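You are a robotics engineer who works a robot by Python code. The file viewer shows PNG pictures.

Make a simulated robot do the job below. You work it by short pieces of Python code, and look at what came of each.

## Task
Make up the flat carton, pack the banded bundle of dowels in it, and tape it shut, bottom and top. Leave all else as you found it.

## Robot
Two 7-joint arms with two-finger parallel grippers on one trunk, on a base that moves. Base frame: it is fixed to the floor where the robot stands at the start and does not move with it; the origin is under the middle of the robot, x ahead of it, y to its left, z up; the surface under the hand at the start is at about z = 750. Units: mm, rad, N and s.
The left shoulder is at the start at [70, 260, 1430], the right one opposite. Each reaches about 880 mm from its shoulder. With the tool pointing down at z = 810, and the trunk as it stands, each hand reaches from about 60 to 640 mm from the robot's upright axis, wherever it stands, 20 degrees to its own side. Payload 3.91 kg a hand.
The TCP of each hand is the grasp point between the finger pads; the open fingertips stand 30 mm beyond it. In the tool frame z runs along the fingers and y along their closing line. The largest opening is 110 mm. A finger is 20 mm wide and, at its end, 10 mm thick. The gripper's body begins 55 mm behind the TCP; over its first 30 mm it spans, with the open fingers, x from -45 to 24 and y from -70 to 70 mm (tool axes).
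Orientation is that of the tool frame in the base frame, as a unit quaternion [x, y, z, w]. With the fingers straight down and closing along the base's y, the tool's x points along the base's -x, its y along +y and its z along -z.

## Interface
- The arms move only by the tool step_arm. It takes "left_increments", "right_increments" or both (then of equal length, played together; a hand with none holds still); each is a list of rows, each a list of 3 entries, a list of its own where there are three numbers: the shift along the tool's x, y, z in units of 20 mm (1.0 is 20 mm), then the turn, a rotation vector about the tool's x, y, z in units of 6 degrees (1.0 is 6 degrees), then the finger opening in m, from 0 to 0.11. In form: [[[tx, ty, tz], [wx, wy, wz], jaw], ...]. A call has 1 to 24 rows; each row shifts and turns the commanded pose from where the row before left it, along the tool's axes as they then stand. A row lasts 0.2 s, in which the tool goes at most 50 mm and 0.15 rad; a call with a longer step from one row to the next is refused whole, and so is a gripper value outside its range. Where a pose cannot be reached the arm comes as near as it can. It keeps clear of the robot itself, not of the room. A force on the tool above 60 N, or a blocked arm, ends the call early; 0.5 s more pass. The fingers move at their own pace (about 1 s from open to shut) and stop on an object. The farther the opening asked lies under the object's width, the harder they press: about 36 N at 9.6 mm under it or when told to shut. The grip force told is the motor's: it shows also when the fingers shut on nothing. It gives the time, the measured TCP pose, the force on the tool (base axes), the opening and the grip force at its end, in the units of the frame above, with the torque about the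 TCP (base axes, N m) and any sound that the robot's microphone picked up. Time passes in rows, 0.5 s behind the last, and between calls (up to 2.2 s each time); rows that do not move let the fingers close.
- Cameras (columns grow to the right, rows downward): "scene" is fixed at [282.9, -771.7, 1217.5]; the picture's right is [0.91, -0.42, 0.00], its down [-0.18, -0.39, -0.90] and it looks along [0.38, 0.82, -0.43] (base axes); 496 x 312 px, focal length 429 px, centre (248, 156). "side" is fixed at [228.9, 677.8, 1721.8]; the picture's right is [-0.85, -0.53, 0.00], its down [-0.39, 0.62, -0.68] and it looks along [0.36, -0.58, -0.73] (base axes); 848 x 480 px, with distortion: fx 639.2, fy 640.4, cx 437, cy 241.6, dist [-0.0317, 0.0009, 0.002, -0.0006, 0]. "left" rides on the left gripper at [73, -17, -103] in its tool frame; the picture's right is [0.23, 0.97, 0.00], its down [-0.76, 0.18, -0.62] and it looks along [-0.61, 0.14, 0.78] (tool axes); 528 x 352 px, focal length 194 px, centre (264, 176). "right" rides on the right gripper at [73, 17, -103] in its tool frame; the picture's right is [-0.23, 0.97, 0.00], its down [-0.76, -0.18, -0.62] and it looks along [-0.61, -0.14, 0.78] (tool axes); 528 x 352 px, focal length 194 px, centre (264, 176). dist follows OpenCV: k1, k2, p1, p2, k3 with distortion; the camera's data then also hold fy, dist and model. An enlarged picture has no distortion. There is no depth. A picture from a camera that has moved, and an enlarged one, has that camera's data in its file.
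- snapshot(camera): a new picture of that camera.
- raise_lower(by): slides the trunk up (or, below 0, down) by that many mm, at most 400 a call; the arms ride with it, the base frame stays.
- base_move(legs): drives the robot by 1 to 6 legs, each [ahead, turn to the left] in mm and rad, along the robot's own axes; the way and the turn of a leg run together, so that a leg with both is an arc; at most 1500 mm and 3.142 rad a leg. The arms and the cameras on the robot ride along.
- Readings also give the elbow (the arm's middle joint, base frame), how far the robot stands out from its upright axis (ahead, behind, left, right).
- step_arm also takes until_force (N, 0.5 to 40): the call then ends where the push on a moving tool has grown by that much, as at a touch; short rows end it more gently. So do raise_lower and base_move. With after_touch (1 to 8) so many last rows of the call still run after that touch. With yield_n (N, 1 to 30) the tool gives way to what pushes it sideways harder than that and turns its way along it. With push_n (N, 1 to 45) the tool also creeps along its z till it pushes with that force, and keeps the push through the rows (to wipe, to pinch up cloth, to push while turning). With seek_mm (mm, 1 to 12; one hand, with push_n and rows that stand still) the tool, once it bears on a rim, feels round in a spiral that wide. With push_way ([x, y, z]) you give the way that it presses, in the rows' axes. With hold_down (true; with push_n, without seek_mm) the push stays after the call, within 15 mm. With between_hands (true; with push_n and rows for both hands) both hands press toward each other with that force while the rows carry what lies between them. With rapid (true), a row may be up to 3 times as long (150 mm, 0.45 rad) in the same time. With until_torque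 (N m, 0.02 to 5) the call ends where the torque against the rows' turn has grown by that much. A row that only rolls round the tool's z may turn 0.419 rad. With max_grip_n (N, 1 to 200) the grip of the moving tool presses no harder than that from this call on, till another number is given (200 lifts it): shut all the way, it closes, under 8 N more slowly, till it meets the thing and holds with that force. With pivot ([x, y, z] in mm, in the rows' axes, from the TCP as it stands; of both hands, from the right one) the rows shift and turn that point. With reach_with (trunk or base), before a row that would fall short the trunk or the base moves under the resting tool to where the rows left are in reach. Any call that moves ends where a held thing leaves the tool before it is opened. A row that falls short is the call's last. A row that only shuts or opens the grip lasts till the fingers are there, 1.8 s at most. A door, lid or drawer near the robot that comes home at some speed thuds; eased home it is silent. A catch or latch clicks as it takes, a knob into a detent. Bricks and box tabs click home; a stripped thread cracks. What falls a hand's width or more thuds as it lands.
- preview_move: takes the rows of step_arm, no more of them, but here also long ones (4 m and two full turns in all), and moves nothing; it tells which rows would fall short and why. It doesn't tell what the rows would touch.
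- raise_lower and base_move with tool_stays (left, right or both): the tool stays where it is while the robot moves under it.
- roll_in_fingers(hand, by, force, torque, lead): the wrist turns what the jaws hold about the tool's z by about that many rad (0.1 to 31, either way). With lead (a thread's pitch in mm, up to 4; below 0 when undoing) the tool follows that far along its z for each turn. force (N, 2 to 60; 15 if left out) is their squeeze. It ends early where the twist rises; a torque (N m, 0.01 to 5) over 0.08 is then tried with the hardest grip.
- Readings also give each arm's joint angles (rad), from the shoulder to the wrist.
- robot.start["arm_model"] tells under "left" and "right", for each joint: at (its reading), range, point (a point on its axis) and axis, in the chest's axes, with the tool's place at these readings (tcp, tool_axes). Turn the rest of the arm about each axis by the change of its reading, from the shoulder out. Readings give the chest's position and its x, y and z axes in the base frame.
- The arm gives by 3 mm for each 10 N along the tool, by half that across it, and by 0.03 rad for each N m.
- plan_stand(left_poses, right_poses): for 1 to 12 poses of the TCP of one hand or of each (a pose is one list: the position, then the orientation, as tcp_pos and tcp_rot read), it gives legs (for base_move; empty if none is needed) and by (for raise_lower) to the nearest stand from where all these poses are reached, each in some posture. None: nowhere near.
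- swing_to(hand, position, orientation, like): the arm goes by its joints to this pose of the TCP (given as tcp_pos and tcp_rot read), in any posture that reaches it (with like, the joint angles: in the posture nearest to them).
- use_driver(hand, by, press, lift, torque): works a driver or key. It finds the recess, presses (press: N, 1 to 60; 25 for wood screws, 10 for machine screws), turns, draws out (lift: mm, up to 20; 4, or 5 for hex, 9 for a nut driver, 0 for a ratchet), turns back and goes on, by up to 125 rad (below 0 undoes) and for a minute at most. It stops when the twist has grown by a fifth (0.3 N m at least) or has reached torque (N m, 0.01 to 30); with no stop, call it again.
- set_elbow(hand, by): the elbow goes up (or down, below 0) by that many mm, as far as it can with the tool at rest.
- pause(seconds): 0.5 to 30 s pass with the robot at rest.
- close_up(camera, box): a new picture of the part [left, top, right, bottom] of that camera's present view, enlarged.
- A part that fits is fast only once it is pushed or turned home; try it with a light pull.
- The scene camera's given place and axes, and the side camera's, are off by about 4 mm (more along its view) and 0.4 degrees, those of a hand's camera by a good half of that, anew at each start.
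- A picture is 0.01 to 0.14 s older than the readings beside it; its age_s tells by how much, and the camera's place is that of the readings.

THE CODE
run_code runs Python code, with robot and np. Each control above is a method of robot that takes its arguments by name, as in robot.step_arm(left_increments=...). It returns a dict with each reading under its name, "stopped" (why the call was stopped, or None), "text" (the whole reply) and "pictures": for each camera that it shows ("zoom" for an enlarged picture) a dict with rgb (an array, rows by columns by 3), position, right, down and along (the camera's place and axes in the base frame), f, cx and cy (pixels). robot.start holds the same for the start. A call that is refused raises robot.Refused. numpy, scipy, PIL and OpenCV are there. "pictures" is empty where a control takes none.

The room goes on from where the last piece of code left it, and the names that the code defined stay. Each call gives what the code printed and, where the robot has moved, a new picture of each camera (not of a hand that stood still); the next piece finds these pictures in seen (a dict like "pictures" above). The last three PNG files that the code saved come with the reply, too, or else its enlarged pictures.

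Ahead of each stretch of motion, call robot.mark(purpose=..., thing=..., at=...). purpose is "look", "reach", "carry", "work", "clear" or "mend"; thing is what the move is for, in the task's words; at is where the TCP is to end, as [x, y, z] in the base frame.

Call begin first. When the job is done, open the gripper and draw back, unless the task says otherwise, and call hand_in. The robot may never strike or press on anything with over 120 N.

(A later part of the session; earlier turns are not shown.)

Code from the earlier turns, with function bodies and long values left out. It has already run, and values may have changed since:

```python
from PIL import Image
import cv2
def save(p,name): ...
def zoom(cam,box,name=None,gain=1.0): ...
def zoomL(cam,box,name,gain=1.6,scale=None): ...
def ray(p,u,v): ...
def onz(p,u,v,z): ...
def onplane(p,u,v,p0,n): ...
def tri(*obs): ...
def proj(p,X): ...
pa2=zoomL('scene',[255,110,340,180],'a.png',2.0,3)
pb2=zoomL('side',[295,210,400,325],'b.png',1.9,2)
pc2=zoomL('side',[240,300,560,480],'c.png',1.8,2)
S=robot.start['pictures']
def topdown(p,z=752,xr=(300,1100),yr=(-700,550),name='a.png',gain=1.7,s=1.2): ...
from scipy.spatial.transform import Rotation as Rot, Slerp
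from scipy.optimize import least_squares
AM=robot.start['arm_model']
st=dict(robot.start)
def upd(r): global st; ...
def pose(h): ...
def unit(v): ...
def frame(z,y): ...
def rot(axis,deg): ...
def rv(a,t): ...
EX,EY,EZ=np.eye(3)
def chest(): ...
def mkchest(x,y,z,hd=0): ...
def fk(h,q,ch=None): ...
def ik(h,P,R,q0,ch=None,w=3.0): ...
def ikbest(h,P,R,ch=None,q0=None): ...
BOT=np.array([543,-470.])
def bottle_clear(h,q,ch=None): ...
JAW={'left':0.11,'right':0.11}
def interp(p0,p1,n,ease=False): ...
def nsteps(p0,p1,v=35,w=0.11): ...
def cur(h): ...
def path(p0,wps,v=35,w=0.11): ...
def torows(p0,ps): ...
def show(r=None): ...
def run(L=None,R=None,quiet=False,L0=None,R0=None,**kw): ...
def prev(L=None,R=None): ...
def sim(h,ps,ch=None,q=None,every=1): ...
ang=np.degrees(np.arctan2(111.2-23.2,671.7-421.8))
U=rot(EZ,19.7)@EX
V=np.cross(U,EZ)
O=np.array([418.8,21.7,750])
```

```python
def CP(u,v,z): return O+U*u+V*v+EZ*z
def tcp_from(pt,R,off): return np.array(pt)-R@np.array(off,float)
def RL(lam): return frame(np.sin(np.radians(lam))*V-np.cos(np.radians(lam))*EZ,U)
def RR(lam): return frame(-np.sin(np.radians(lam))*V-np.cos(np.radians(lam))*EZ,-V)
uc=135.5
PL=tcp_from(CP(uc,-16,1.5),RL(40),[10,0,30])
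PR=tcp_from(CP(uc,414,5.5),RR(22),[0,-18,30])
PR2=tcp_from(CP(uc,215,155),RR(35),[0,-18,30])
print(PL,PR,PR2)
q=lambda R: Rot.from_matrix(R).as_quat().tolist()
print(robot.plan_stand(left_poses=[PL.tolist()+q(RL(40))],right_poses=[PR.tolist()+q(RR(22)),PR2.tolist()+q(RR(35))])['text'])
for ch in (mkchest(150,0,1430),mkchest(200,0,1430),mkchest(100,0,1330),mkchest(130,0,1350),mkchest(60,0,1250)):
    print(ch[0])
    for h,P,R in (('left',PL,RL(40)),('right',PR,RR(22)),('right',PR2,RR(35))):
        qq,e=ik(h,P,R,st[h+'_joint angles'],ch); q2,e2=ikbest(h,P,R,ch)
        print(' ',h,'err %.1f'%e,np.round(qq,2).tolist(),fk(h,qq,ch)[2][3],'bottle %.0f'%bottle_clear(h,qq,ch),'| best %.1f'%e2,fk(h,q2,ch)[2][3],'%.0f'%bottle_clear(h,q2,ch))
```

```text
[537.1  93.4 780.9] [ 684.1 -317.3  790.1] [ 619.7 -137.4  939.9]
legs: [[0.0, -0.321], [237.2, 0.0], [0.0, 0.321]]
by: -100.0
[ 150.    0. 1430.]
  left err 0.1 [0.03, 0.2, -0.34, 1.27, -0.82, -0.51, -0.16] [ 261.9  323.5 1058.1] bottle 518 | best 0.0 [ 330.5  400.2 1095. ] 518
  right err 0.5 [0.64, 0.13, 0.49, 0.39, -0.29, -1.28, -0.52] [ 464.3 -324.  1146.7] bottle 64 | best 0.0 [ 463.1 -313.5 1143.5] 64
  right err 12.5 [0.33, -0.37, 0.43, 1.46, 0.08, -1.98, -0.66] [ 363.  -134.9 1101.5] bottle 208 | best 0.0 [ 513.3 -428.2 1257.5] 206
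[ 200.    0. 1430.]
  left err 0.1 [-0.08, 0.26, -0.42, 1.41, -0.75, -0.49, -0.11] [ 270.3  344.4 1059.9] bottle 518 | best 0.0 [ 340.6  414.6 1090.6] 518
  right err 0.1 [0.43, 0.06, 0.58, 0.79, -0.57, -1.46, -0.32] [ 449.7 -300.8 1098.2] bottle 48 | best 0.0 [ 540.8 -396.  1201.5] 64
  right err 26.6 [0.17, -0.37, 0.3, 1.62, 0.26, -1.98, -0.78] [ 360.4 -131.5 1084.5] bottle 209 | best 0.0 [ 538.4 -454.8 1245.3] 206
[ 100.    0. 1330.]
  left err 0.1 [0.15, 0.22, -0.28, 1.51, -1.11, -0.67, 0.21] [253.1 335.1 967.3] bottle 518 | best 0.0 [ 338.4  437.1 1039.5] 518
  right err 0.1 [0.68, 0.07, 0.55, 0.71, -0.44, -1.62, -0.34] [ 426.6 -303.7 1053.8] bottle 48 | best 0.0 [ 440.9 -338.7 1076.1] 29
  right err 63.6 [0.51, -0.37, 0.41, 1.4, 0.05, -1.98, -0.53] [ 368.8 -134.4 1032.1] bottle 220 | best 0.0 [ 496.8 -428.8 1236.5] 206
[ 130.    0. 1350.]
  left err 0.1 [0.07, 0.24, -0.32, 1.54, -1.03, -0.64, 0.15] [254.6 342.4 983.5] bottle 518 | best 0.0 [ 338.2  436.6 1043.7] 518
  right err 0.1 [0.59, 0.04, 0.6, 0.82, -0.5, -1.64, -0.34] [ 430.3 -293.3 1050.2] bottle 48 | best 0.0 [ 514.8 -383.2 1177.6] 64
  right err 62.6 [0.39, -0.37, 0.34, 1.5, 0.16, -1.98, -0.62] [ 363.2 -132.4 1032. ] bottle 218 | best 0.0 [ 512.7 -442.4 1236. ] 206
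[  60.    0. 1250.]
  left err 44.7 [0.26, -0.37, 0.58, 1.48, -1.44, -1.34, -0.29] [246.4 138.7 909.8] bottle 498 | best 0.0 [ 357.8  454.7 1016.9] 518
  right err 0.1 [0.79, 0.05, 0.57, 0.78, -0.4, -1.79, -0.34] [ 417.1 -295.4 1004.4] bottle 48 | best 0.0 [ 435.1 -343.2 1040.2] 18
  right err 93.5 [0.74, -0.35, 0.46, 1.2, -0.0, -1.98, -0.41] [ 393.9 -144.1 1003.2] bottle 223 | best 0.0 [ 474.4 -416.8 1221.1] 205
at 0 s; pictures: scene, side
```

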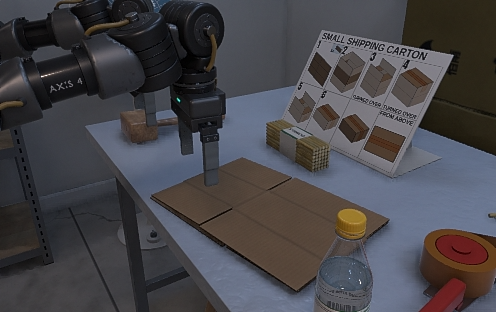

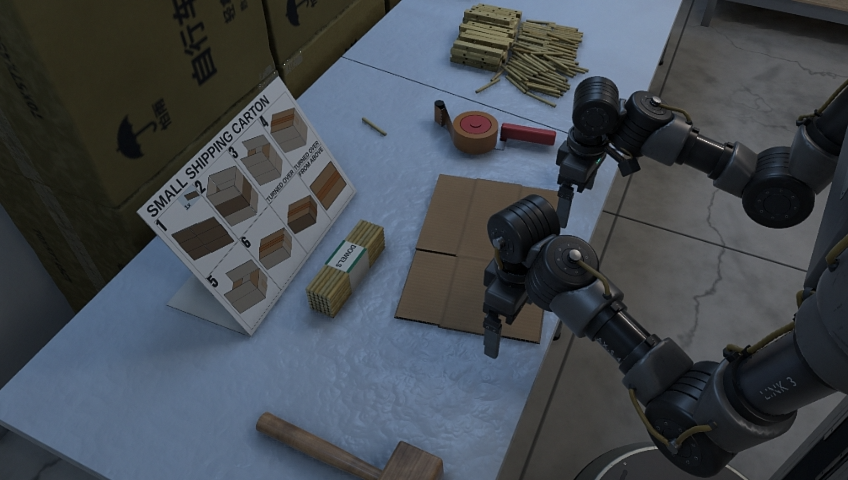

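```python
def RF(pitch,Ud=U): return frame(np.cos(np.radians(pitch))*Ud-np.sin(np.radians(pitch))*EZ,np.cross(EZ,Ud))
for dx in (0,50,100):
    d=np.array([dx,0,0])
    L=path(cur('left'),[(CP(30,0,120)-d,RF(5),0.03)]); R=path(cur('right'),[(CP(30,240,120)-d,RF(5),0.03)])
    print('dx',dx); prev(L,R)
print('pre-grasp'); prev(path(cur('left'),[(CP(-45,0,120),RF(5),0.03)]),path(cur('right'),[(CP(-45,240,120),RF(5),0.03)]))
sim('left',path(cur('left'),[(CP(30,0,120),RF(5),0.03)]),every=50)
def gunR(Sd,phi,tau):
    c=np.cross(Sd,EZ); ph,ta=np.radians([phi,tau]); a=np.cos(ph)*Sd-np.sin(ph)*EZ; b=np.sin(ph)*Sd+np.cos(ph)*EZ
    return frame(-np.cos(ta)*c+np.sin(ta)*a,b),a,b
for sa in (0,-20):
  Sd=rot(EZ,sa)@EX; C0=np.array([570,-20,0.])
  for tau in (0,30):
    for s,z,phi in ((135,890,45),(135,950,45),(-135,950,40),(-135,890,60),(135,810,45),(-135,810,60)):
        R,a,b=gunR(Sd,phi,tau); P=C0+Sd*s+EZ*z-190*a+35*b
        qq,e=ikbest('right',P,R); print(sa,tau,s,z,P,'err %.1f'%e,np.round(qq,2).tolist(),fk('right',qq)[2][3])
```

```text
dx 0
every row is in reach
dx 50
every row is in reach
dx 100
left hand would fall short: row 13, 14 (row 13: joint 6 at its end (1 is at the shoulder); short by 12.0 mm and 0.122 rad; no clear posture reaches the last pose from here; it does with the base -200.0 mm ahead and 0.0 to the left and the trunk moved by -150.0; it does with the tool turned by [-0.07, 0.175, -0.192] rad about the base axes; with reach_with the robot looks for a place from which the rows are in reach)
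pre-grasp
left hand would fall short: row 14 (row 14: the arm would meet the robot's body; short by 9.0 mm and 0.087 rad; no clear posture reaches the last pose from here; it does with the base -200.0 mm ahead and 0.0 to the left and the trunk moved by -150.0; it does with the tool turned by [-0.087, 0.244, 0.0] rad about the base axes; with reach_with the robot looks for a place from which the rows are in reach)
l 0 [441.4 115.  924.6] err 0.0 [0.13, 0.0, -0.45, 1.73, -0.02, -1.76, 0.49] elb [ 147.4  248.1 1059.5] bottle 478
l 13 [447.   31.8 870. ] err 0.0 [0.7, -0.25, -2.54, 0.88, 0.11, -1.85, 2.49] elb [ 284.5  149.9 1138.1] bottle 376
0 0 135 890 [ 595.4  -20.  1049.1] err 0.0 [0.93, 0.18, -1.12, 0.56, -0.94, 1.0, 2.52] [ 379.4 -299.6 1214.9]
0 0 135 950 [ 595.4  -20.  1109.1] err 0.0 [1.14, 0.36, -2.0, 1.04, 0.62, 0.83, -2.47] [ 394.7 -367.7 1267. ]
0 0 -135 950 [ 311.9  -20.  1098.9] err 0.0 [0.08, 0.52, -0.61, 2.03, -0.82, 0.23, 2.74] [ 122.6 -432.4 1097.1]
0 0 -135 890 [ 370.3  -20.  1072. ] err 0.0 [0.87, 0.67, -1.88, 1.83, 0.26, 0.42, -2.88] [ 304.5 -472.3 1221.9]
0 0 135 810 [595.4 -20.  969.1] err 9.0 [0.85, -0.15, 1.57, 0.19, 0.0, -1.59, 0.06] [ 354.2 -231.8 1181. ]
0 0 -135 810 [370.3 -20.  992. ] err 0.0 [0.2, 0.38, -0.62, 1.47, -0.98, 0.44, 2.73] [ 165.5 -383.5 1085.1]
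0 30 135 890 [ 595.4  -20.  1049.1] err 0.0 [0.51, 0.18, -0.37, 1.32, -1.0, -0.19, 2.64] [ 278.4 -317.8 1119.1]
0 30 135 950 [ 595.4  -20.  1109.1] err 0.0 [1.28, 0.53, -1.93, 1.58, 0.12, 0.04, -2.72] [ 393.9 -424.1 1321.6]
0 30 -135 950 [ 311.9  -20.  1098.9] err 0.1 [0.28, 0.71, -1.22, 2.35, -0.06, -0.52, 2.73] [ 162.9 -485.4 1140.3]
0 30 -135 890 [ 370.3  -20.  1072. ] err 0.0 [0.74, 0.72, -1.53, 2.16, -0.16, -0.38, -2.88] [ 276.  -486.7 1207.5]
0 30 135 810 [595.4 -20.  969.1] err 0.0 [0.51, 0.14, -0.39, 1.01, -0.94, -0.05, 2.37] [ 278.2 -299.6 1116.2]
0 30 -135 810 [370.3 -20.  992. ] err 0.1 [0.01, 0.32, -0.43, 1.9, -0.95, -0.34, 2.92] [ 102.6 -366.5 1068.1]
-20 0 135 890 [ 593.9  -28.7 1049.1] err 0.0 [0.5, 0.19, -0.38, 1.08, -0.95, 0.31, 2.49] [ 274.8 -318.9 1116.9]
-20 0 135 950 [ 593.9  -28.7 1109.1] err 0.0 [0.49, 0.2, -0.31, 1.31, -0.97, 0.18, 2.66] [ 269.7 -324.7 1114.9]
-20 0 -135 950 [ 327.5   68.3 1098.9] err 0.0 [-0.1, 0.24, -0.64, 2.05, -0.56, -0.15, 2.52] [  59.1 -330.1 1058. ]
-20 0 -135 890 [ 382.4   48.3 1072. ] err 0.0 [-0.05, 0.13, -0.4, 1.87, -0.81, -0.06, 2.83] [  78.2 -298.1 1053.3]
-20 0 135 810 [593.9 -28.7 969.1] err 0.0 [0.64, 0.15, -0.66, 0.59, -0.87, 0.68, 2.32] [ 314.5 -296.3 1143. ]
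-20 0 -135 810 [382.4  48.3 992. ] err 0.0 [-0.05, 0.11, -0.4, 1.57, -0.81, 0.12, 2.61] [  80.  -289.9 1052.6]
-20 30 135 890 [ 593.9  -28.7 1049.1] err 0.0 [0.28, 0.03, -0.19, 1.57, -0.76, -0.51, 2.54] [ 202.3 -265.9 1075.2]
-20 30 135 950 [ 593.9  -28.7 1109.1] err 0.0 [1.21, 0.54, -1.9, 1.76, 0.24, -0.44, -2.72] [ 383.3 -428.9 1300.1]
-20 30 -135 950 [ 327.5   68.3 1098.9] err 0.0 [-0.0, 0.23, -1.22, 2.24, 0.53, -0.76, 2.04] [  78.6 -317.6 1055.8]
-20 30 -135 890 [ 382.4   48.3 1072. ] err 0.1 [-0.09, 0.07, -0.53, 2.14, -0.58, -0.85, 2.84] [  63.  -270.7 1051.4]
-20 30 135 810 [593.9 -28.7 969.1] err 0.0 [0.26, 0.03, -0.22, 1.32, -0.65, -0.31, 2.35] [ 196.3 -264.  1072.9]
-20 30 -135 810 [382.4  48.3 992. ] err 0.0 [-0.17, 0.05, -0.5, 1.91, -0.47, -0.61, 2.6] [  32.6 -264.8 1053. ]
at 0 s; pictures: scene, side
```

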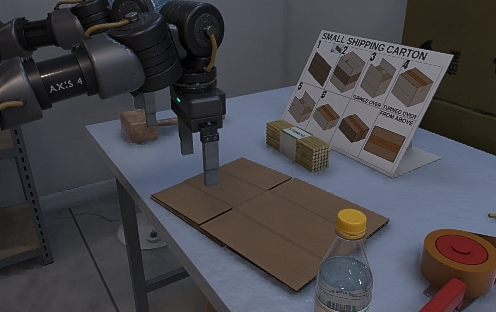

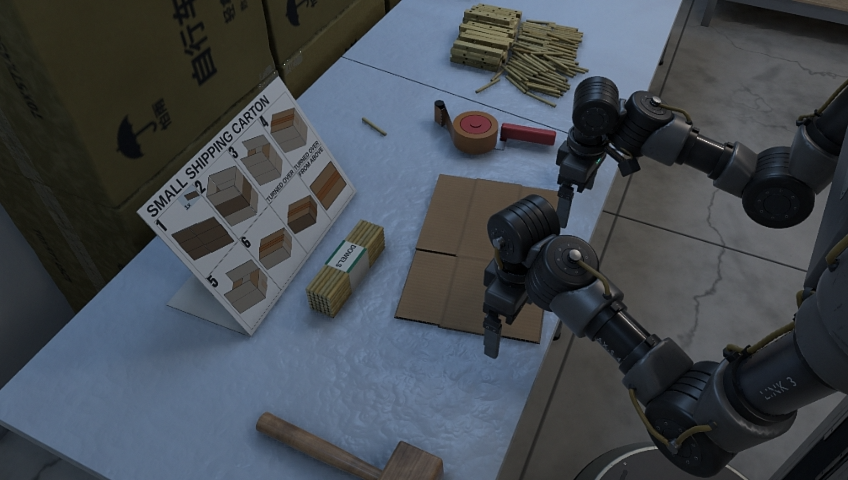

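```python
PL=tcp_from(CP(uc,-18,1.5),RL(40),[10,0,30])
PR=tcp_from(CP(uc,417,5.5),RR(22),[0,-18,30])
robot.mark(purpose='reach',thing='flat carton',at=PR.tolist())
r=upd(robot.base_move(legs=[[170,0]])); show(r)
L=interp(cur('left'),(PL+EZ*25,RL(40),0.06),12,True); R=interp(cur('right'),(PR+EZ*25,RR(22),0.036),12,True)
prev(L,R); sim('right',R,every=3); sim('left',L,every=4)
```

```text
left [611.  121.6 928.5] z [-0.0, -0.0, -1.0] y [-0.0, 1.0, 0.0] F [ 0.8 -0.2 -0.2] T [0.02, 0.04, 0.02] gap 109.9 0.0 q [0.15, -0.06, -0.34, 1.7, -0.03, -1.86, 0.37]
right [ 631.7 -177.2  935.8] z [-0.0, 0.0, -1.0] y [0.0, 1.0, 0.0] F [-0.5  0.2 -0.6] T [-0.02, -0.01, -0.03] gap 109.8 0.0 q [0.17, -0.1, -0.08, 1.7, -0.27, -1.88, 0.35]
t 1.9 chest [ 171.1   -0.6 1429.7] stopped: None
every row is in reach
r 0 [ 634.5 -184.6  929.6] err 0.0 [0.17, -0.11, -0.04, 1.68, -0.27, -1.86, 0.3] elb [ 333.3 -219.9 1063.6] bottle 196
r 3 [ 647.5 -219.5  900. ] err 0.0 [0.2, -0.14, 0.18, 1.55, -0.32, -1.78, 0.06] elb [ 346.2 -213.9 1067.9] bottle 160
r 6 [ 663.9 -263.4  862.9] err 0.0 [0.31, -0.12, 0.43, 1.31, -0.39, -1.7, -0.18] elb [ 381.  -227.1 1078.3] bottle 121
r 9 [ 678.7 -302.9  829.6] err 0.0 [0.43, -0.02, 0.57, 0.99, -0.43, -1.6, -0.35] elb [ 421.3 -268.2 1095.6] bottle 75
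r 11 [ 685.1 -320.1  815.1] err 0.0 [0.5, 0.05, 0.59, 0.79, -0.43, -1.53, -0.43] elb [ 442.4 -296.  1109.8] bottle 61
l 0 [607.2 120.2 922.2] err 0.0 [0.11, -0.06, -0.32, 1.72, -0.05, -1.81, 0.32] elb [ 312.5  225.7 1058.3] bottle 479
l 4 [581.4 111.2 879.9] err 0.0 [-0.08, -0.17, -0.07, 1.75, -0.3, -1.47, -0.13] elb [ 239.6  191.7 1056.1] bottle 482
l 8 [551.5 100.6 830.8] err 0.0 [-0.11, -0.28, 0.35, 1.57, -0.96, -1.14, -0.43] elb [ 229.6  165.9 1061.9] bottle 507
l 11 [536.4  95.3 805.9] err 0.0 [-0.08, -0.19, 0.37, 1.39, -1.13, -0.95, -0.58] elb [ 239.5  198.9 1054.9] bottle 520
at 2 s; pictures: scene, right, left, side
```

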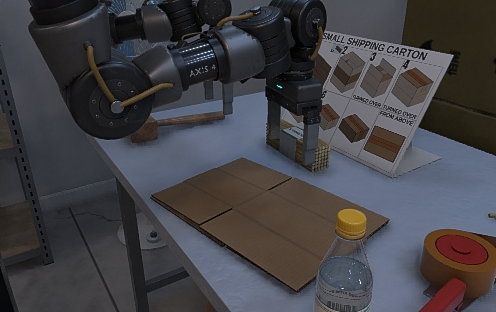

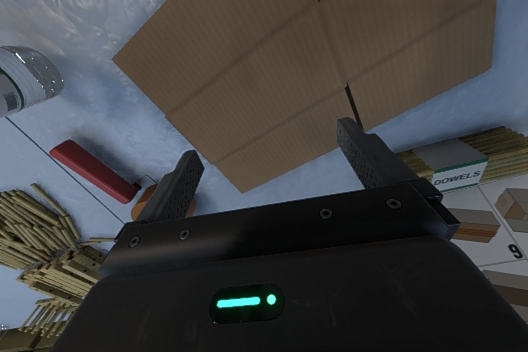

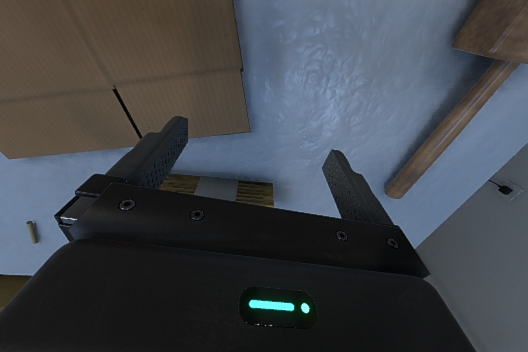

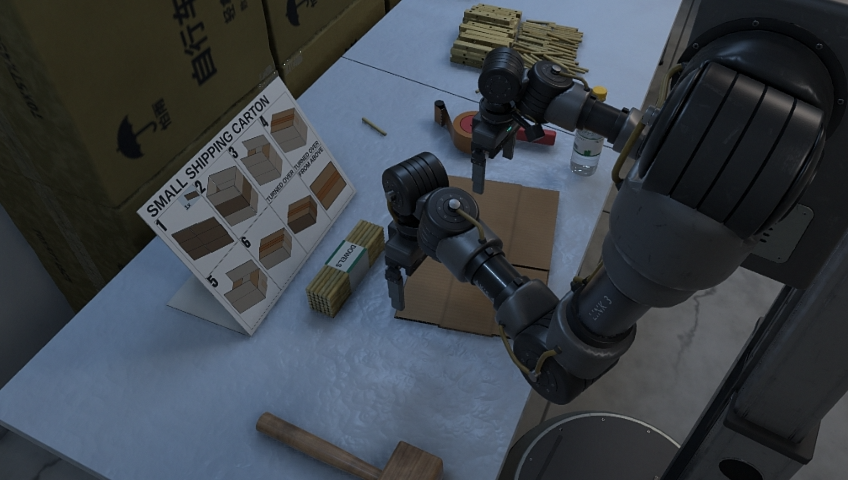

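```python
V1=dict(seen)
r=run(L,R)
print(st['right_elbow'],bottle_clear('right',st['right_joint angles']))
pa=zoomL('right',[130,40,400,220],'a.png',1.7,3)
pb=zoomL('left',[130,40,400,220],'b.png',1.7,3)
pc=zoomL('scene',[100,100,420,300],'c.png',1.9,3)
```

```text
left [533.9  93.9 805.6] z [0.22, -0.61, -0.76] y [0.94, 0.33, 0.0] F [0.3 0.  0. ] T [-0.01, 0.01, -0.01] gap 60.5 0.0 q [-0.09, 0.01, 0.04, 1.41, -1.03, -0.75, -0.33]
right [ 682.4 -321.6  814.3] z [-0.13, 0.35, -0.93] y [-0.32, 0.87, 0.38] F [-0.2 -0.9  0.8] T [0.0, 0.0, 0.01] gap 36.0 0.1 q [0.5, 0.07, 0.58, 0.75, -0.55, -1.5, -0.33]
t 5.6 chest [ 168.3   -0.1 1431.1] stopped: None
  > left joints allow a turn about the tool's z of: [4.189, -0.873]
  > right joints allow a turn about the tool's z of: [4.887, -3.316]
[442.3, -307.5, 1113.2] 53.40414878631853
at 6 s; pictures: scene, right, left, side, a.png, b.png, c.png
```

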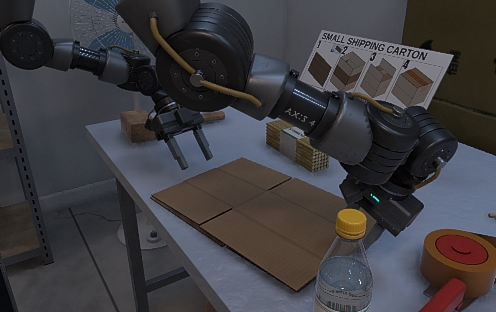

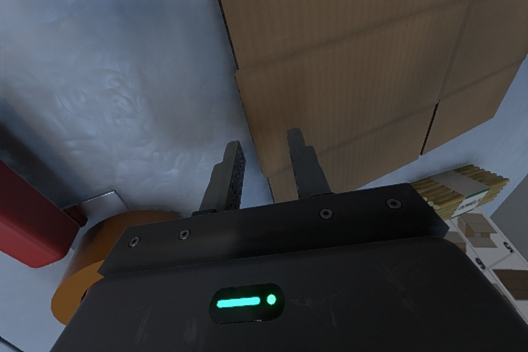

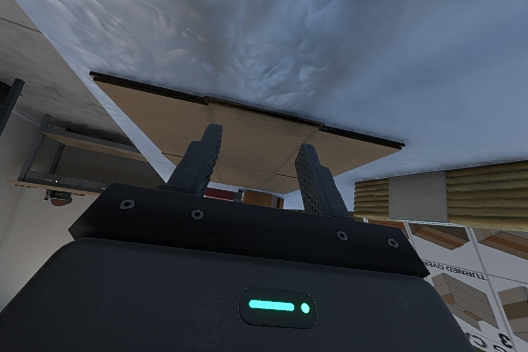

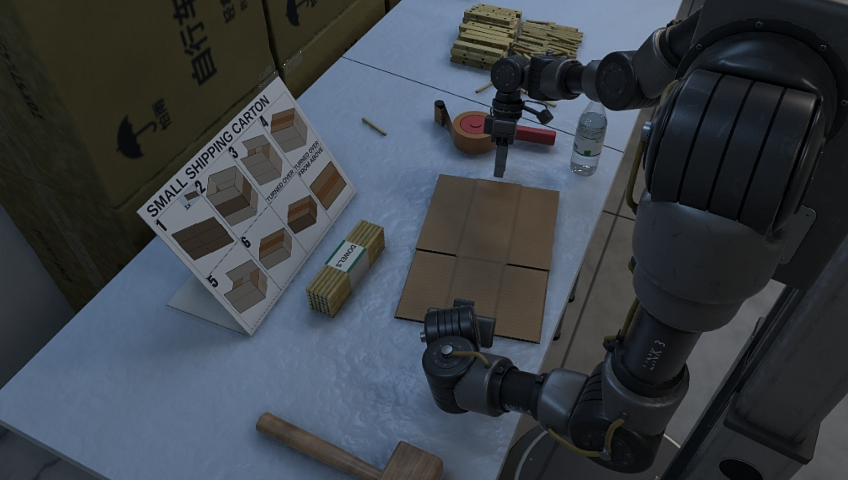

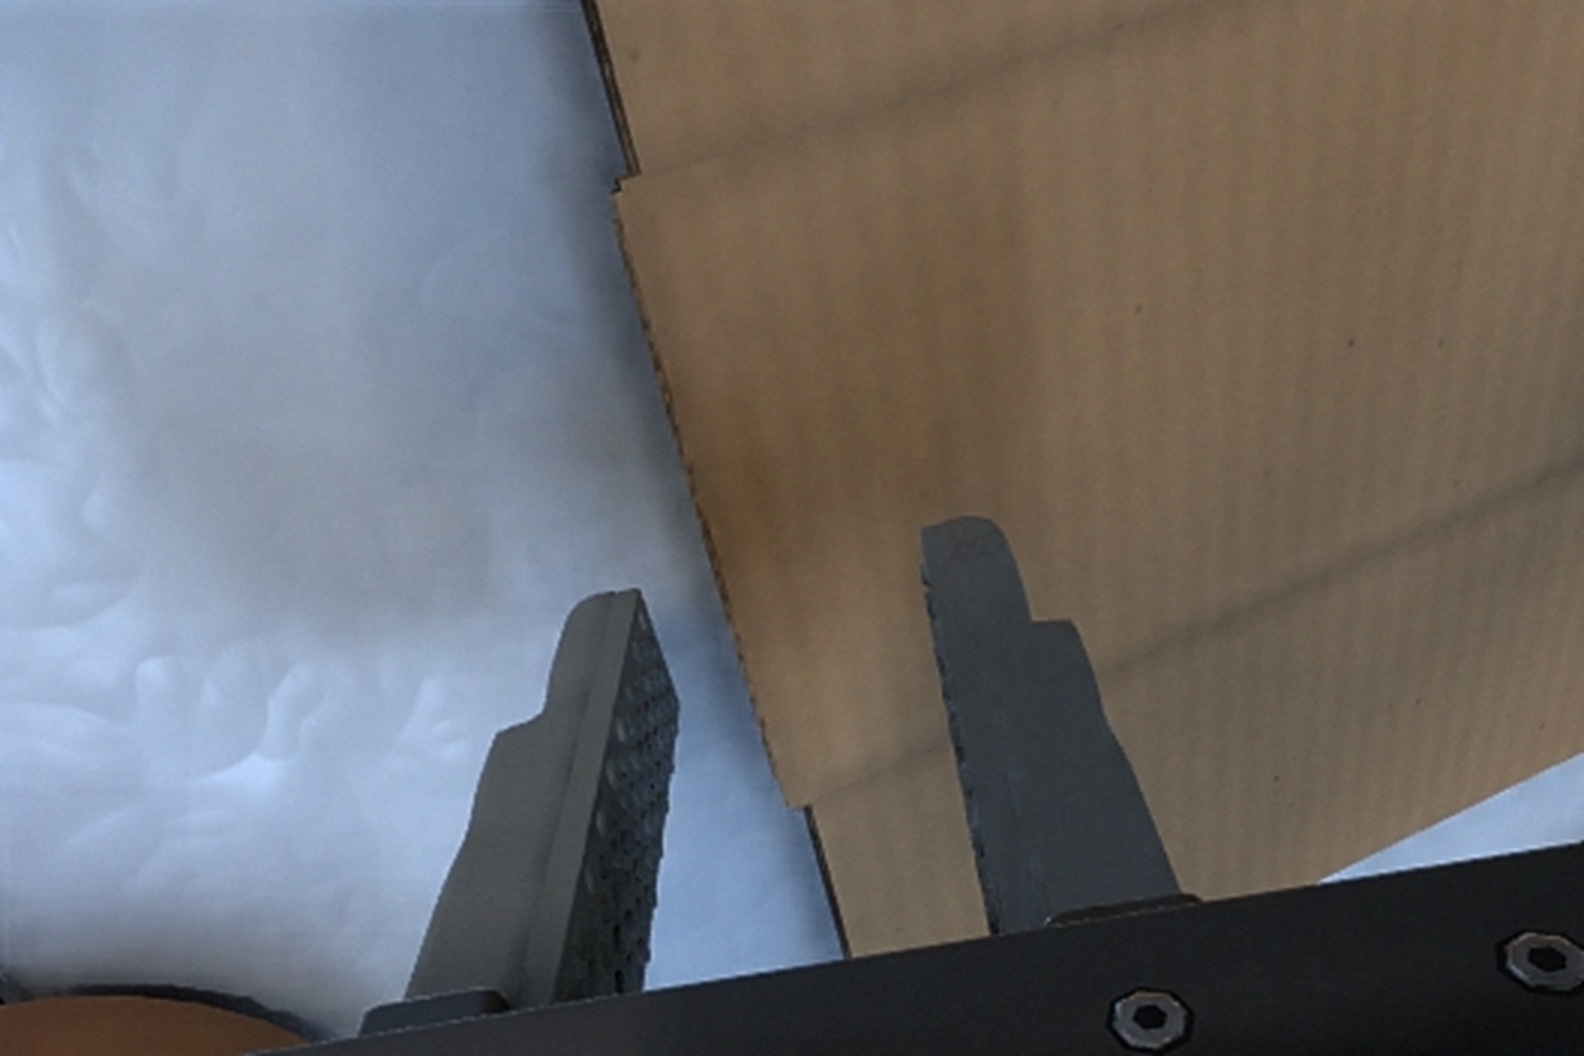

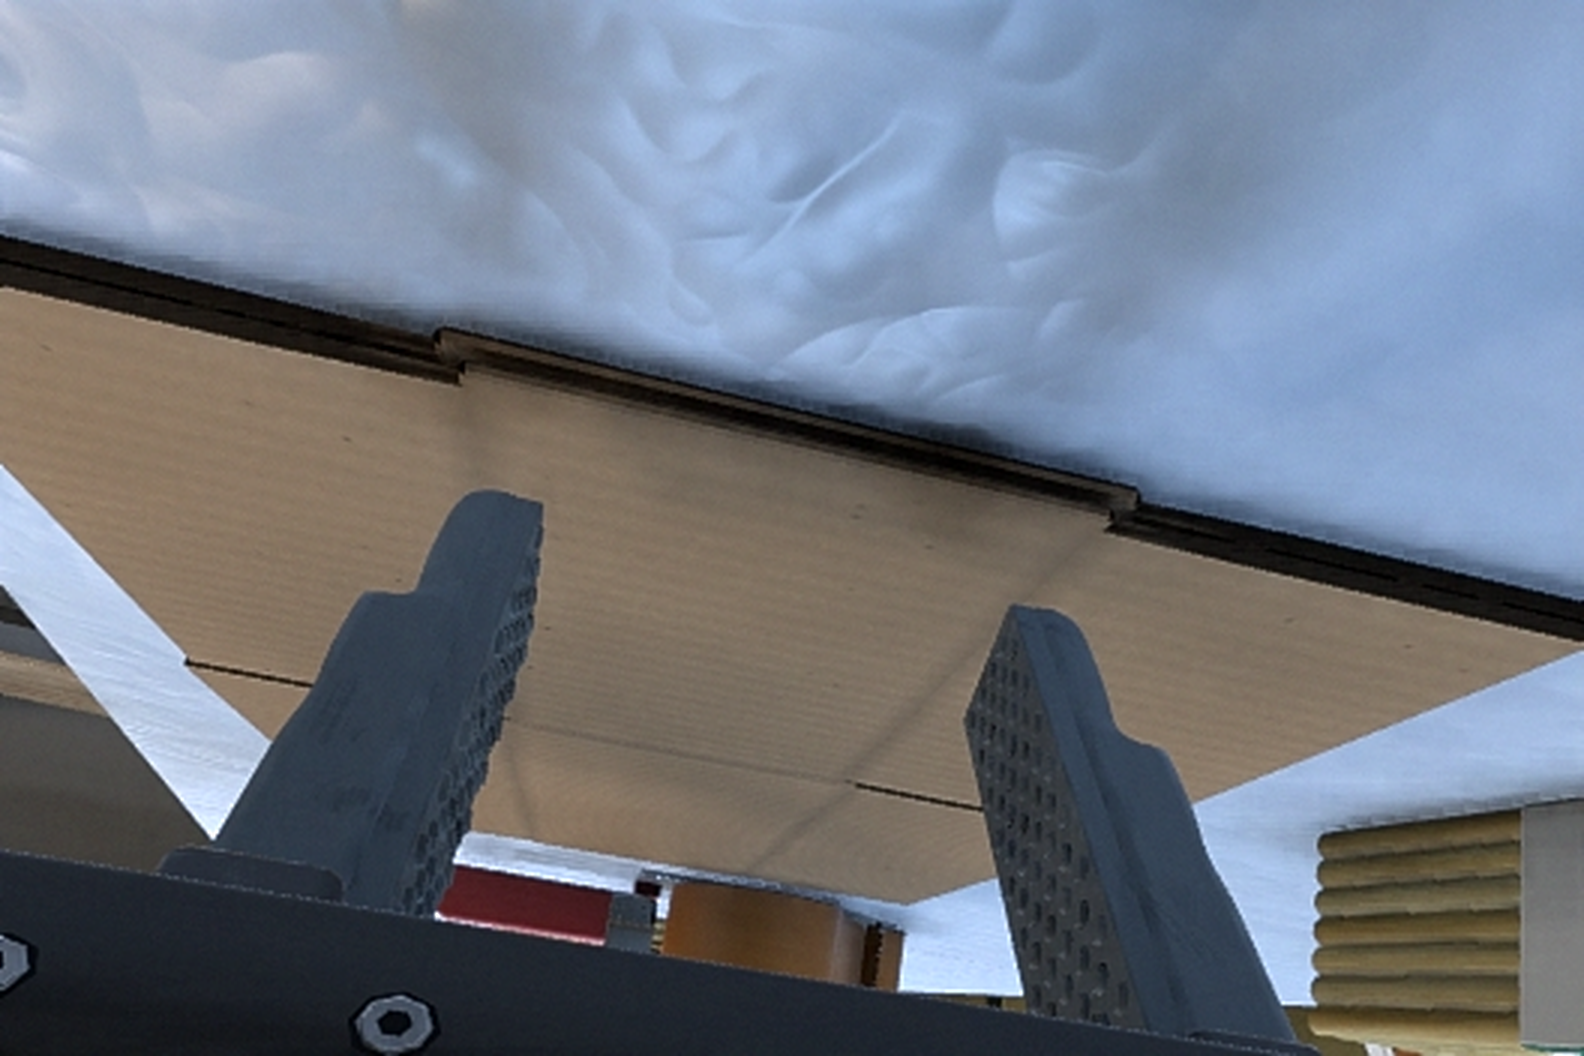

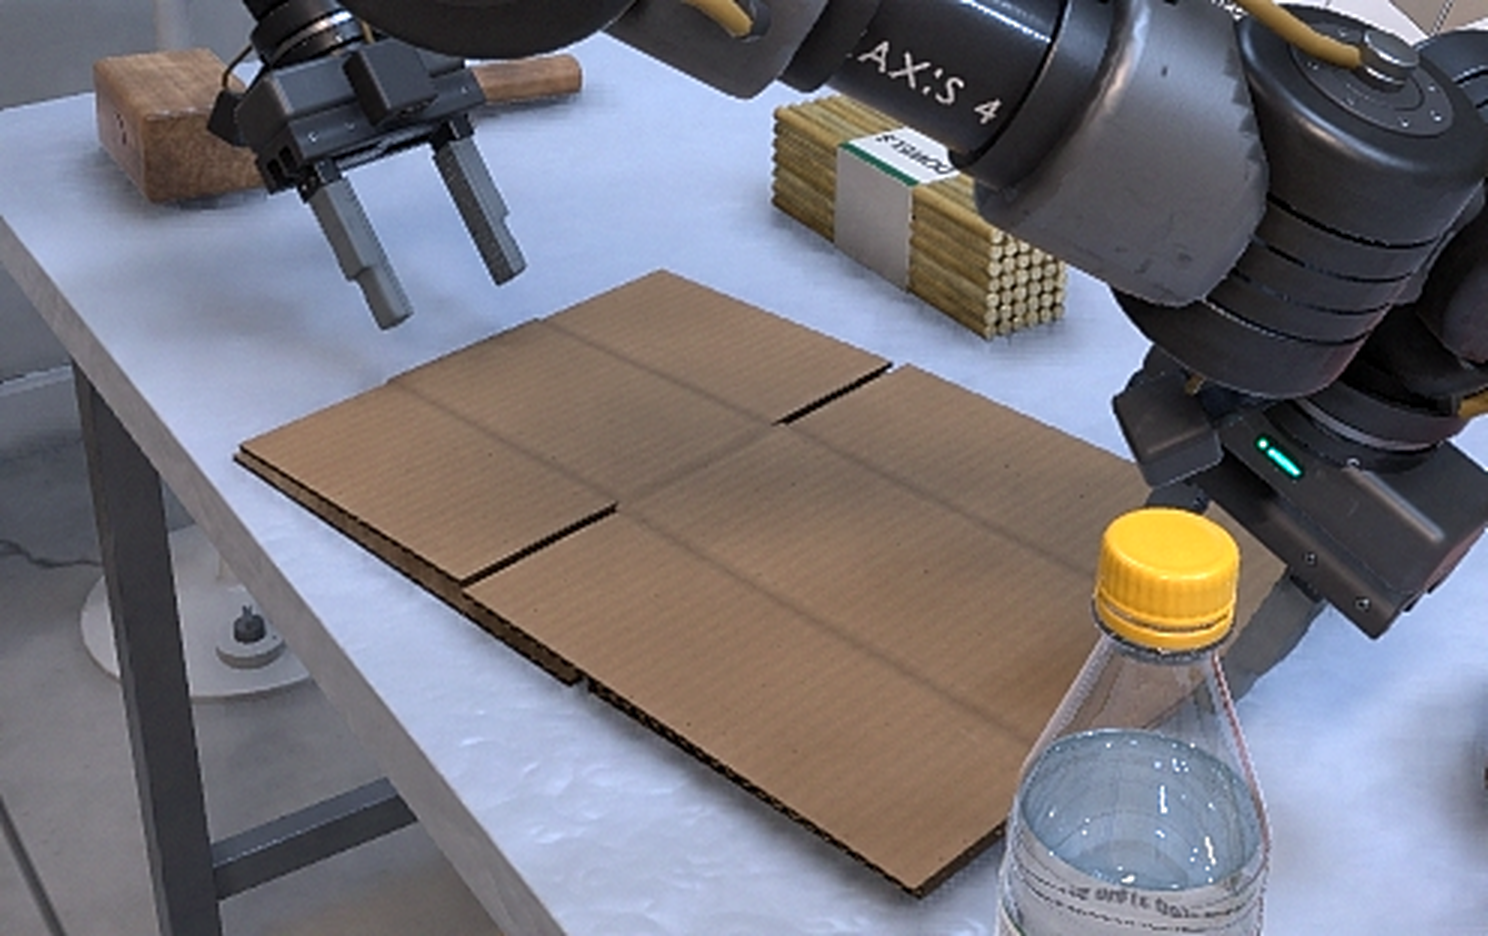

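```python
def uvz(P): d=np.array(P)-O; return np.array([d@U,d@V,d[2]])
print('C',uvz(onz(pa,615,193,762)),uvz(onz(pa,788,807,762)))
print('A',uvz(onz(pb,440,329,750)),uvz(onz(pb,1137,487,750)), uvz(onz(pb,462,384,756)),uvz(onz(pb,1108,529,756)))
print('A tri',[uvz(tri((pb,*a),(pc,*b))[0]) for a,b in (((462,366),(387,380)),((1110,515),(535,317)))])
p,R=pose('right'); print('rtip',uvz(p+R@[10,-18,30]),proj(pa,p+R@[10,-18,30]),proj(pa,p+R@[10,18,30]),proj(pa,p+R@[-10,-18,30]))
p,R=pose('left'); print('ltip',uvz(p+R@[10,-30,30]),uvz(p+R@[10,30,30]),proj(pb,p+R@[10,-30.2,30]),proj(pb,p+R@[10,30.2,30]),proj(pb,p+R@[-10,30.2,30]),proj(pc,p+R@[-10,-30.2,30]),proj(pc,p+R@[10,30.2,30]))
```

```text
C [ 83.8 402.   12. ] [183.8 402.9  12. ]
A [79.2 -5.6  0. ] [181.6  -5.8   0. ] [83.2 -3.1  6. ] [179.   -2.7   6. ]
A tri [array([85.6, -2.1,  4.6]), array([180.8,  -1.7,   4.7])]
rtip [122.5 417.5  29.7] [632.5 566.7] [906.2 507.4] [676.5 692.3]
ltip [102.7 -17.6  26.1] [162.7 -17.4  26.3] [574. 501.] [1030.3  598.8] [980.6 720.3] [404.4 307.9] [484.2 283.1]
at 6 s; pictures: none, as the robot has not moved
```

```python
PL=tcp_from(CP(133.5,-17,0.8),RL(40),[10,0,30])
PR=tcp_from(CP(134,413,4.0),RR(22),[0,-18,30])
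r=run(interp(cur('left'),(PL,RL(40),0.06),4),interp(cur('right'),(PR,RR(22),0.036),4),until_force=6)
PR=tcp_from(CP(134,388,4.5),RR(22),[0,-18,30])
robot.mark(purpose='work',thing='flat carton',at=PR.tolist())
r=run(R=interp(cur('right'),(PR,RR(22),0.036),8),until_force=5)
p,R=pose('right'); print('rtip',uvz(p+R@[0,-18,30]))
pa=zoomL('right',[130,40,400,220],'a.png',1.7,2)
pb=zoomL('left',[130,40,400,220],'b.png',1.7,2)
pc=zoomL('scene',[100,100,420,300],'c.png',1.9,3)
```

```text
left [534.5  95.3 780.1] z [0.22, -0.6, -0.77] y [0.94, 0.34, -0.0] F [ 0.4 -0.6  0.2] T [0.01, 0.02, 0.04] gap 60.5 0.0 q [-0.07, 0.02, 0.01, 1.3, -0.95, -0.69, -0.42]
right [ 683.2 -315.6  788.9] z [-0.13, 0.35, -0.93] y [-0.31, 0.87, 0.38] F [-0.5  0.1  0.2] T [-0.01, -0.01, -0.01] gap 36.0 0.1 q [0.55, 0.11, 0.5, 0.56, -0.45, -1.36, -0.37]
t 7.0 chest [ 168.3   -0.1 1431.1] stopped: None
  > left joints allow a turn about the tool's z of: [4.189, -0.873]
  > right joints allow a turn about the tool's z of: [4.538, -2.967]
left [533.3  96.  782.5] z [0.22, -0.6, -0.77] y [0.94, 0.34, -0.0] F [-0.6  0.9  1.7] T [0.0, 0.06, -0.05] gap 60.5 0.0 q [-0.07, 0.02, 0.02, 1.3, -0.95, -0.7, -0.41]
right [ 676.6 -299.2  789.8] z [-0.12, 0.35, -0.93] y [-0.31, 0.88, 0.37] F [ 0.4  0.6 -0.7] T [-0.01, -0.02, 0.02] gap 36.0 0.0 q [0.49, 0.07, 0.51, 0.68, -0.48, -1.4, -0.33]
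t 9.2 chest [ 167.9    0.1 1431.1] stopped: stopped in row 8 (right hand): the force on the tool changed by as much as was asked; the commanded pose now lies on the row's line, as far along as the tool got
  > right joints allow a turn about the tool's z of: [4.712, -3.142]
  > stopped in row 8 (right hand): the force on the tool changed by as much as was asked; the commanded pose now lies on the row's line, as far along as the tool got
rtip [134.5 394.8   5.3]
at 9 s; pictures: scene, right, left, side, a.png, b.png, c.png
```

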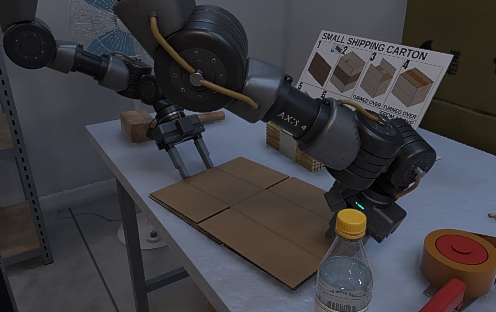

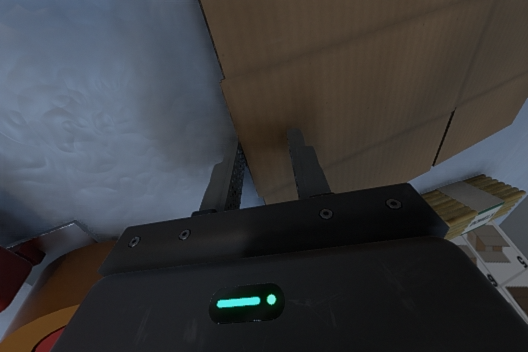

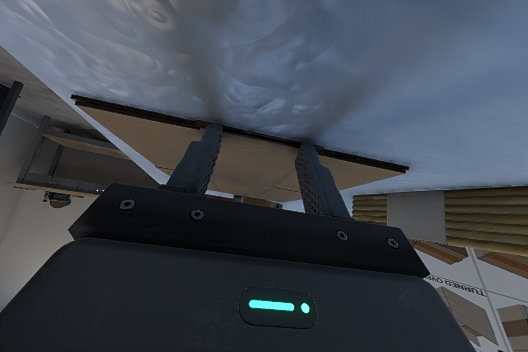

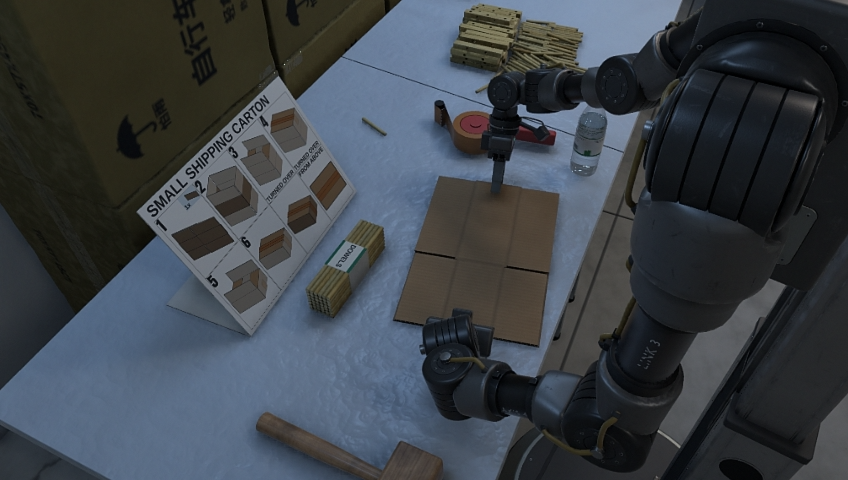

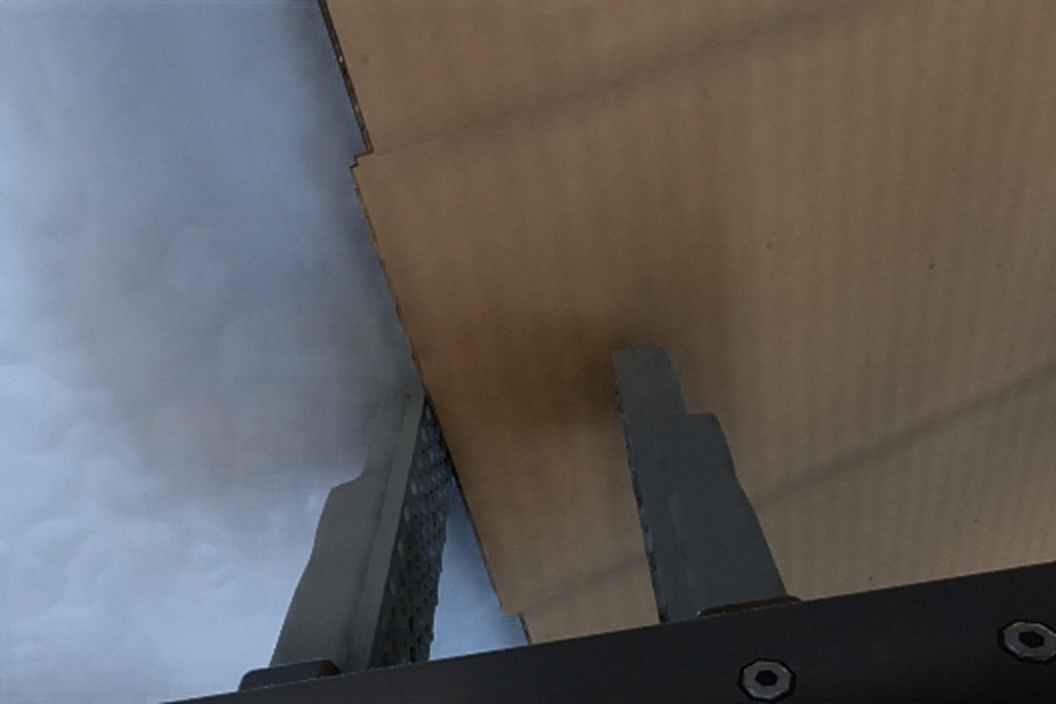

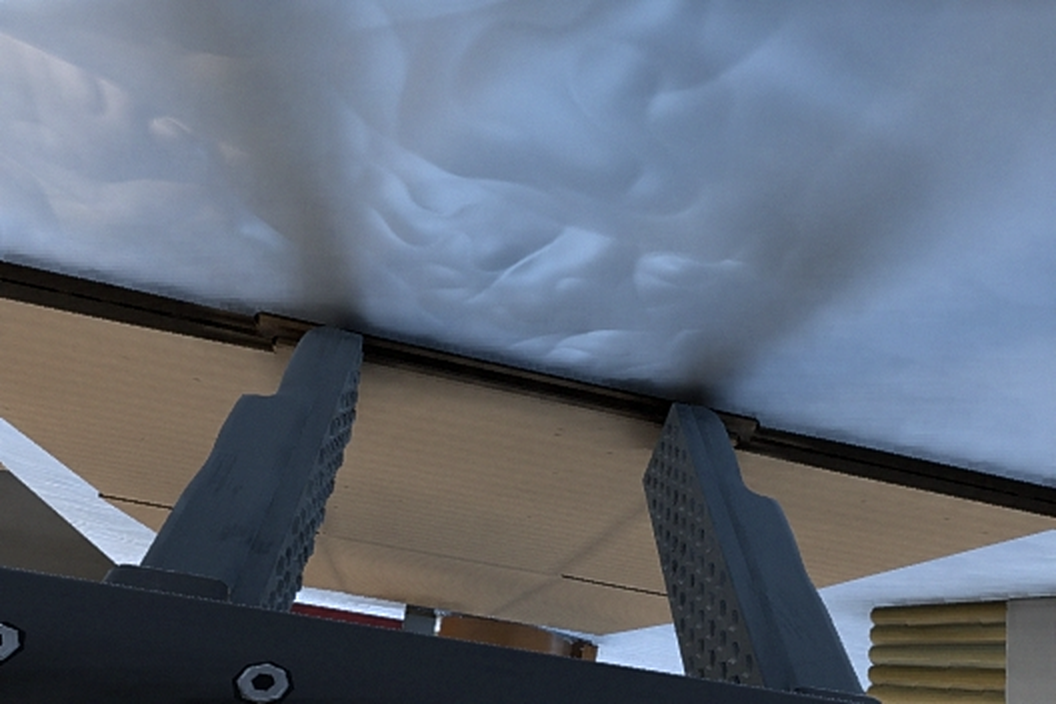

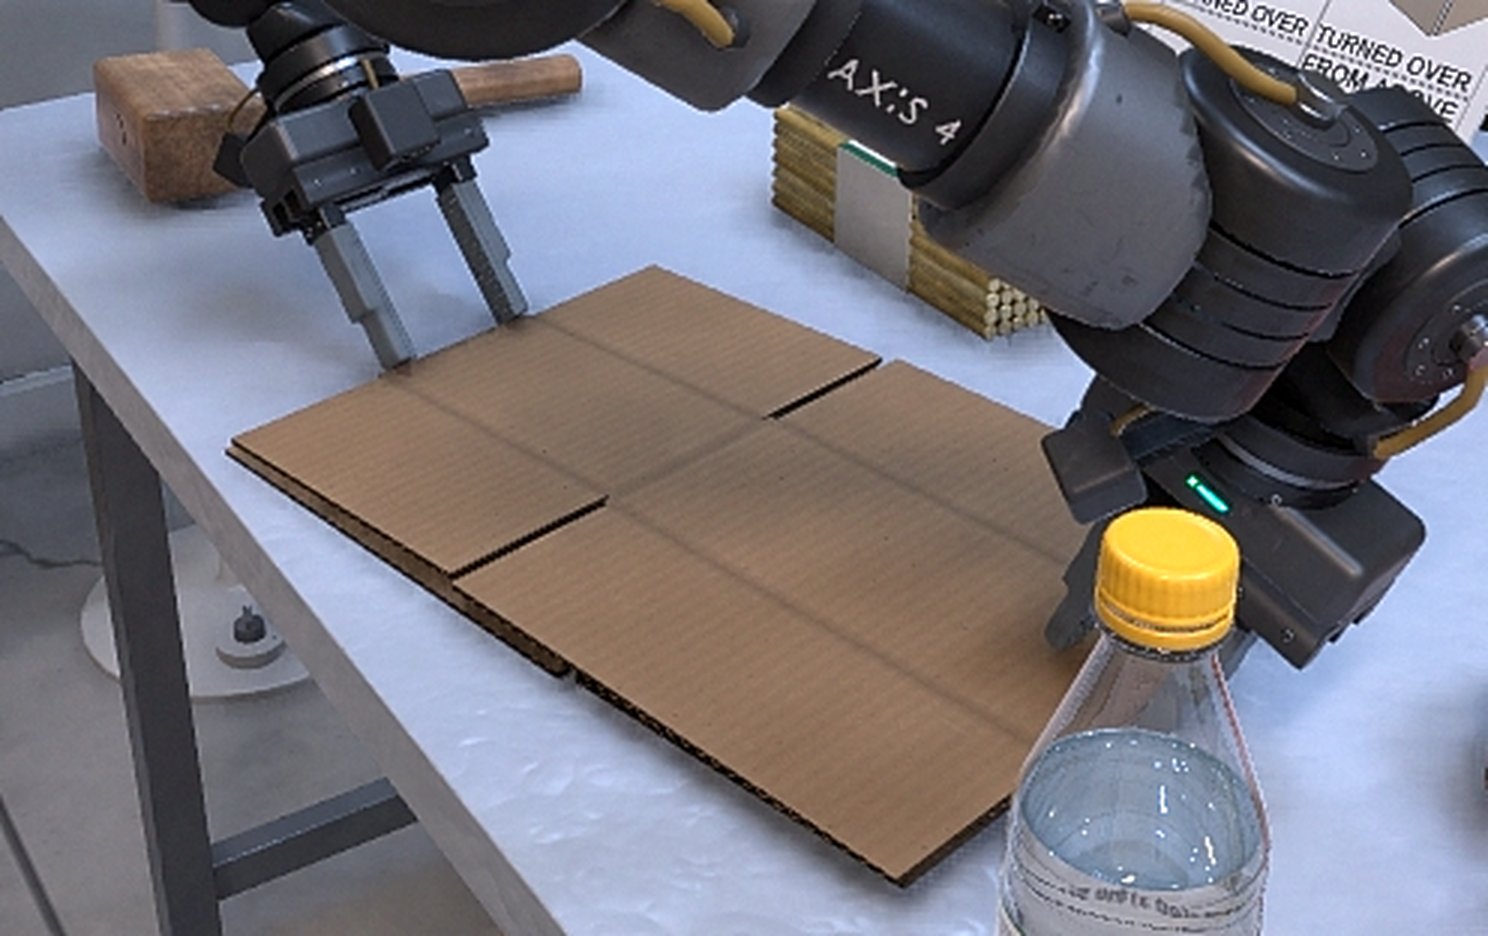

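```python
def arcR(th,pre,lam=22,v0=395,z0=5,jaw=0.036):
    t=np.radians(th); t0=np.radians(2)
    return (tcp_from(CP(134,v0-pre-170*(np.cos(t0)-np.cos(t)),z0+170*(np.sin(t)-np.sin(t0))),RR(lam),[0,-jaw*500,30]),RR(lam),jaw)
R=[arcR(2,0),arcR(2,2),arcR(3,4),arcR(5,5),arcR(8,5),arcR(12,5),arcR(16,5),arcR(20,5),arcR(25,5)]
p,Rl=pose('left'); L=[(p-EZ*3,Rl,0.06),(p-EZ*4,Rl,0.06)]
robot.mark(purpose='work',thing='flat carton',at=R[-1][0].tolist())
r=run(L,R)
p,R=pose('right'); print('rtip',uvz(p+R@[0,-18,30]))
pc=zoomL('scene',[100,80,420,300],'c.png',1.9,3)
```

```text
left [533.   99.3 780.4] z [0.21, -0.61, -0.77] y [0.94, 0.33, -0.0] F [-4.1  9.7 13.6] T [0.05, 0.15, -0.08] gap 60.5 0.0 q [-0.07, 0.03, 0.02, 1.3, -0.96, -0.69, -0.41]
right [ 668.4 -283.8  858.8] z [-0.12, 0.34, -0.93] y [-0.31, 0.88, 0.36] F [ 4.5 -9.7  2.1] T [-0.31, -0.12, -0.1] gap 37.3 3.9 q [0.43, -0.09, 0.67, 1.1, -0.64, -1.73, -0.25]
t 11.5 chest [ 166.6    0.3 1430.1] stopped: None
  > left joints allow a turn about the tool's z of: [4.189, -1.047]
  > right joints allow a turn about the tool's z of: [5.236, -4.014]
rtip [132.2 377.7  74.3]
at 12 s; pictures: scene, right, left, side, c.png
```

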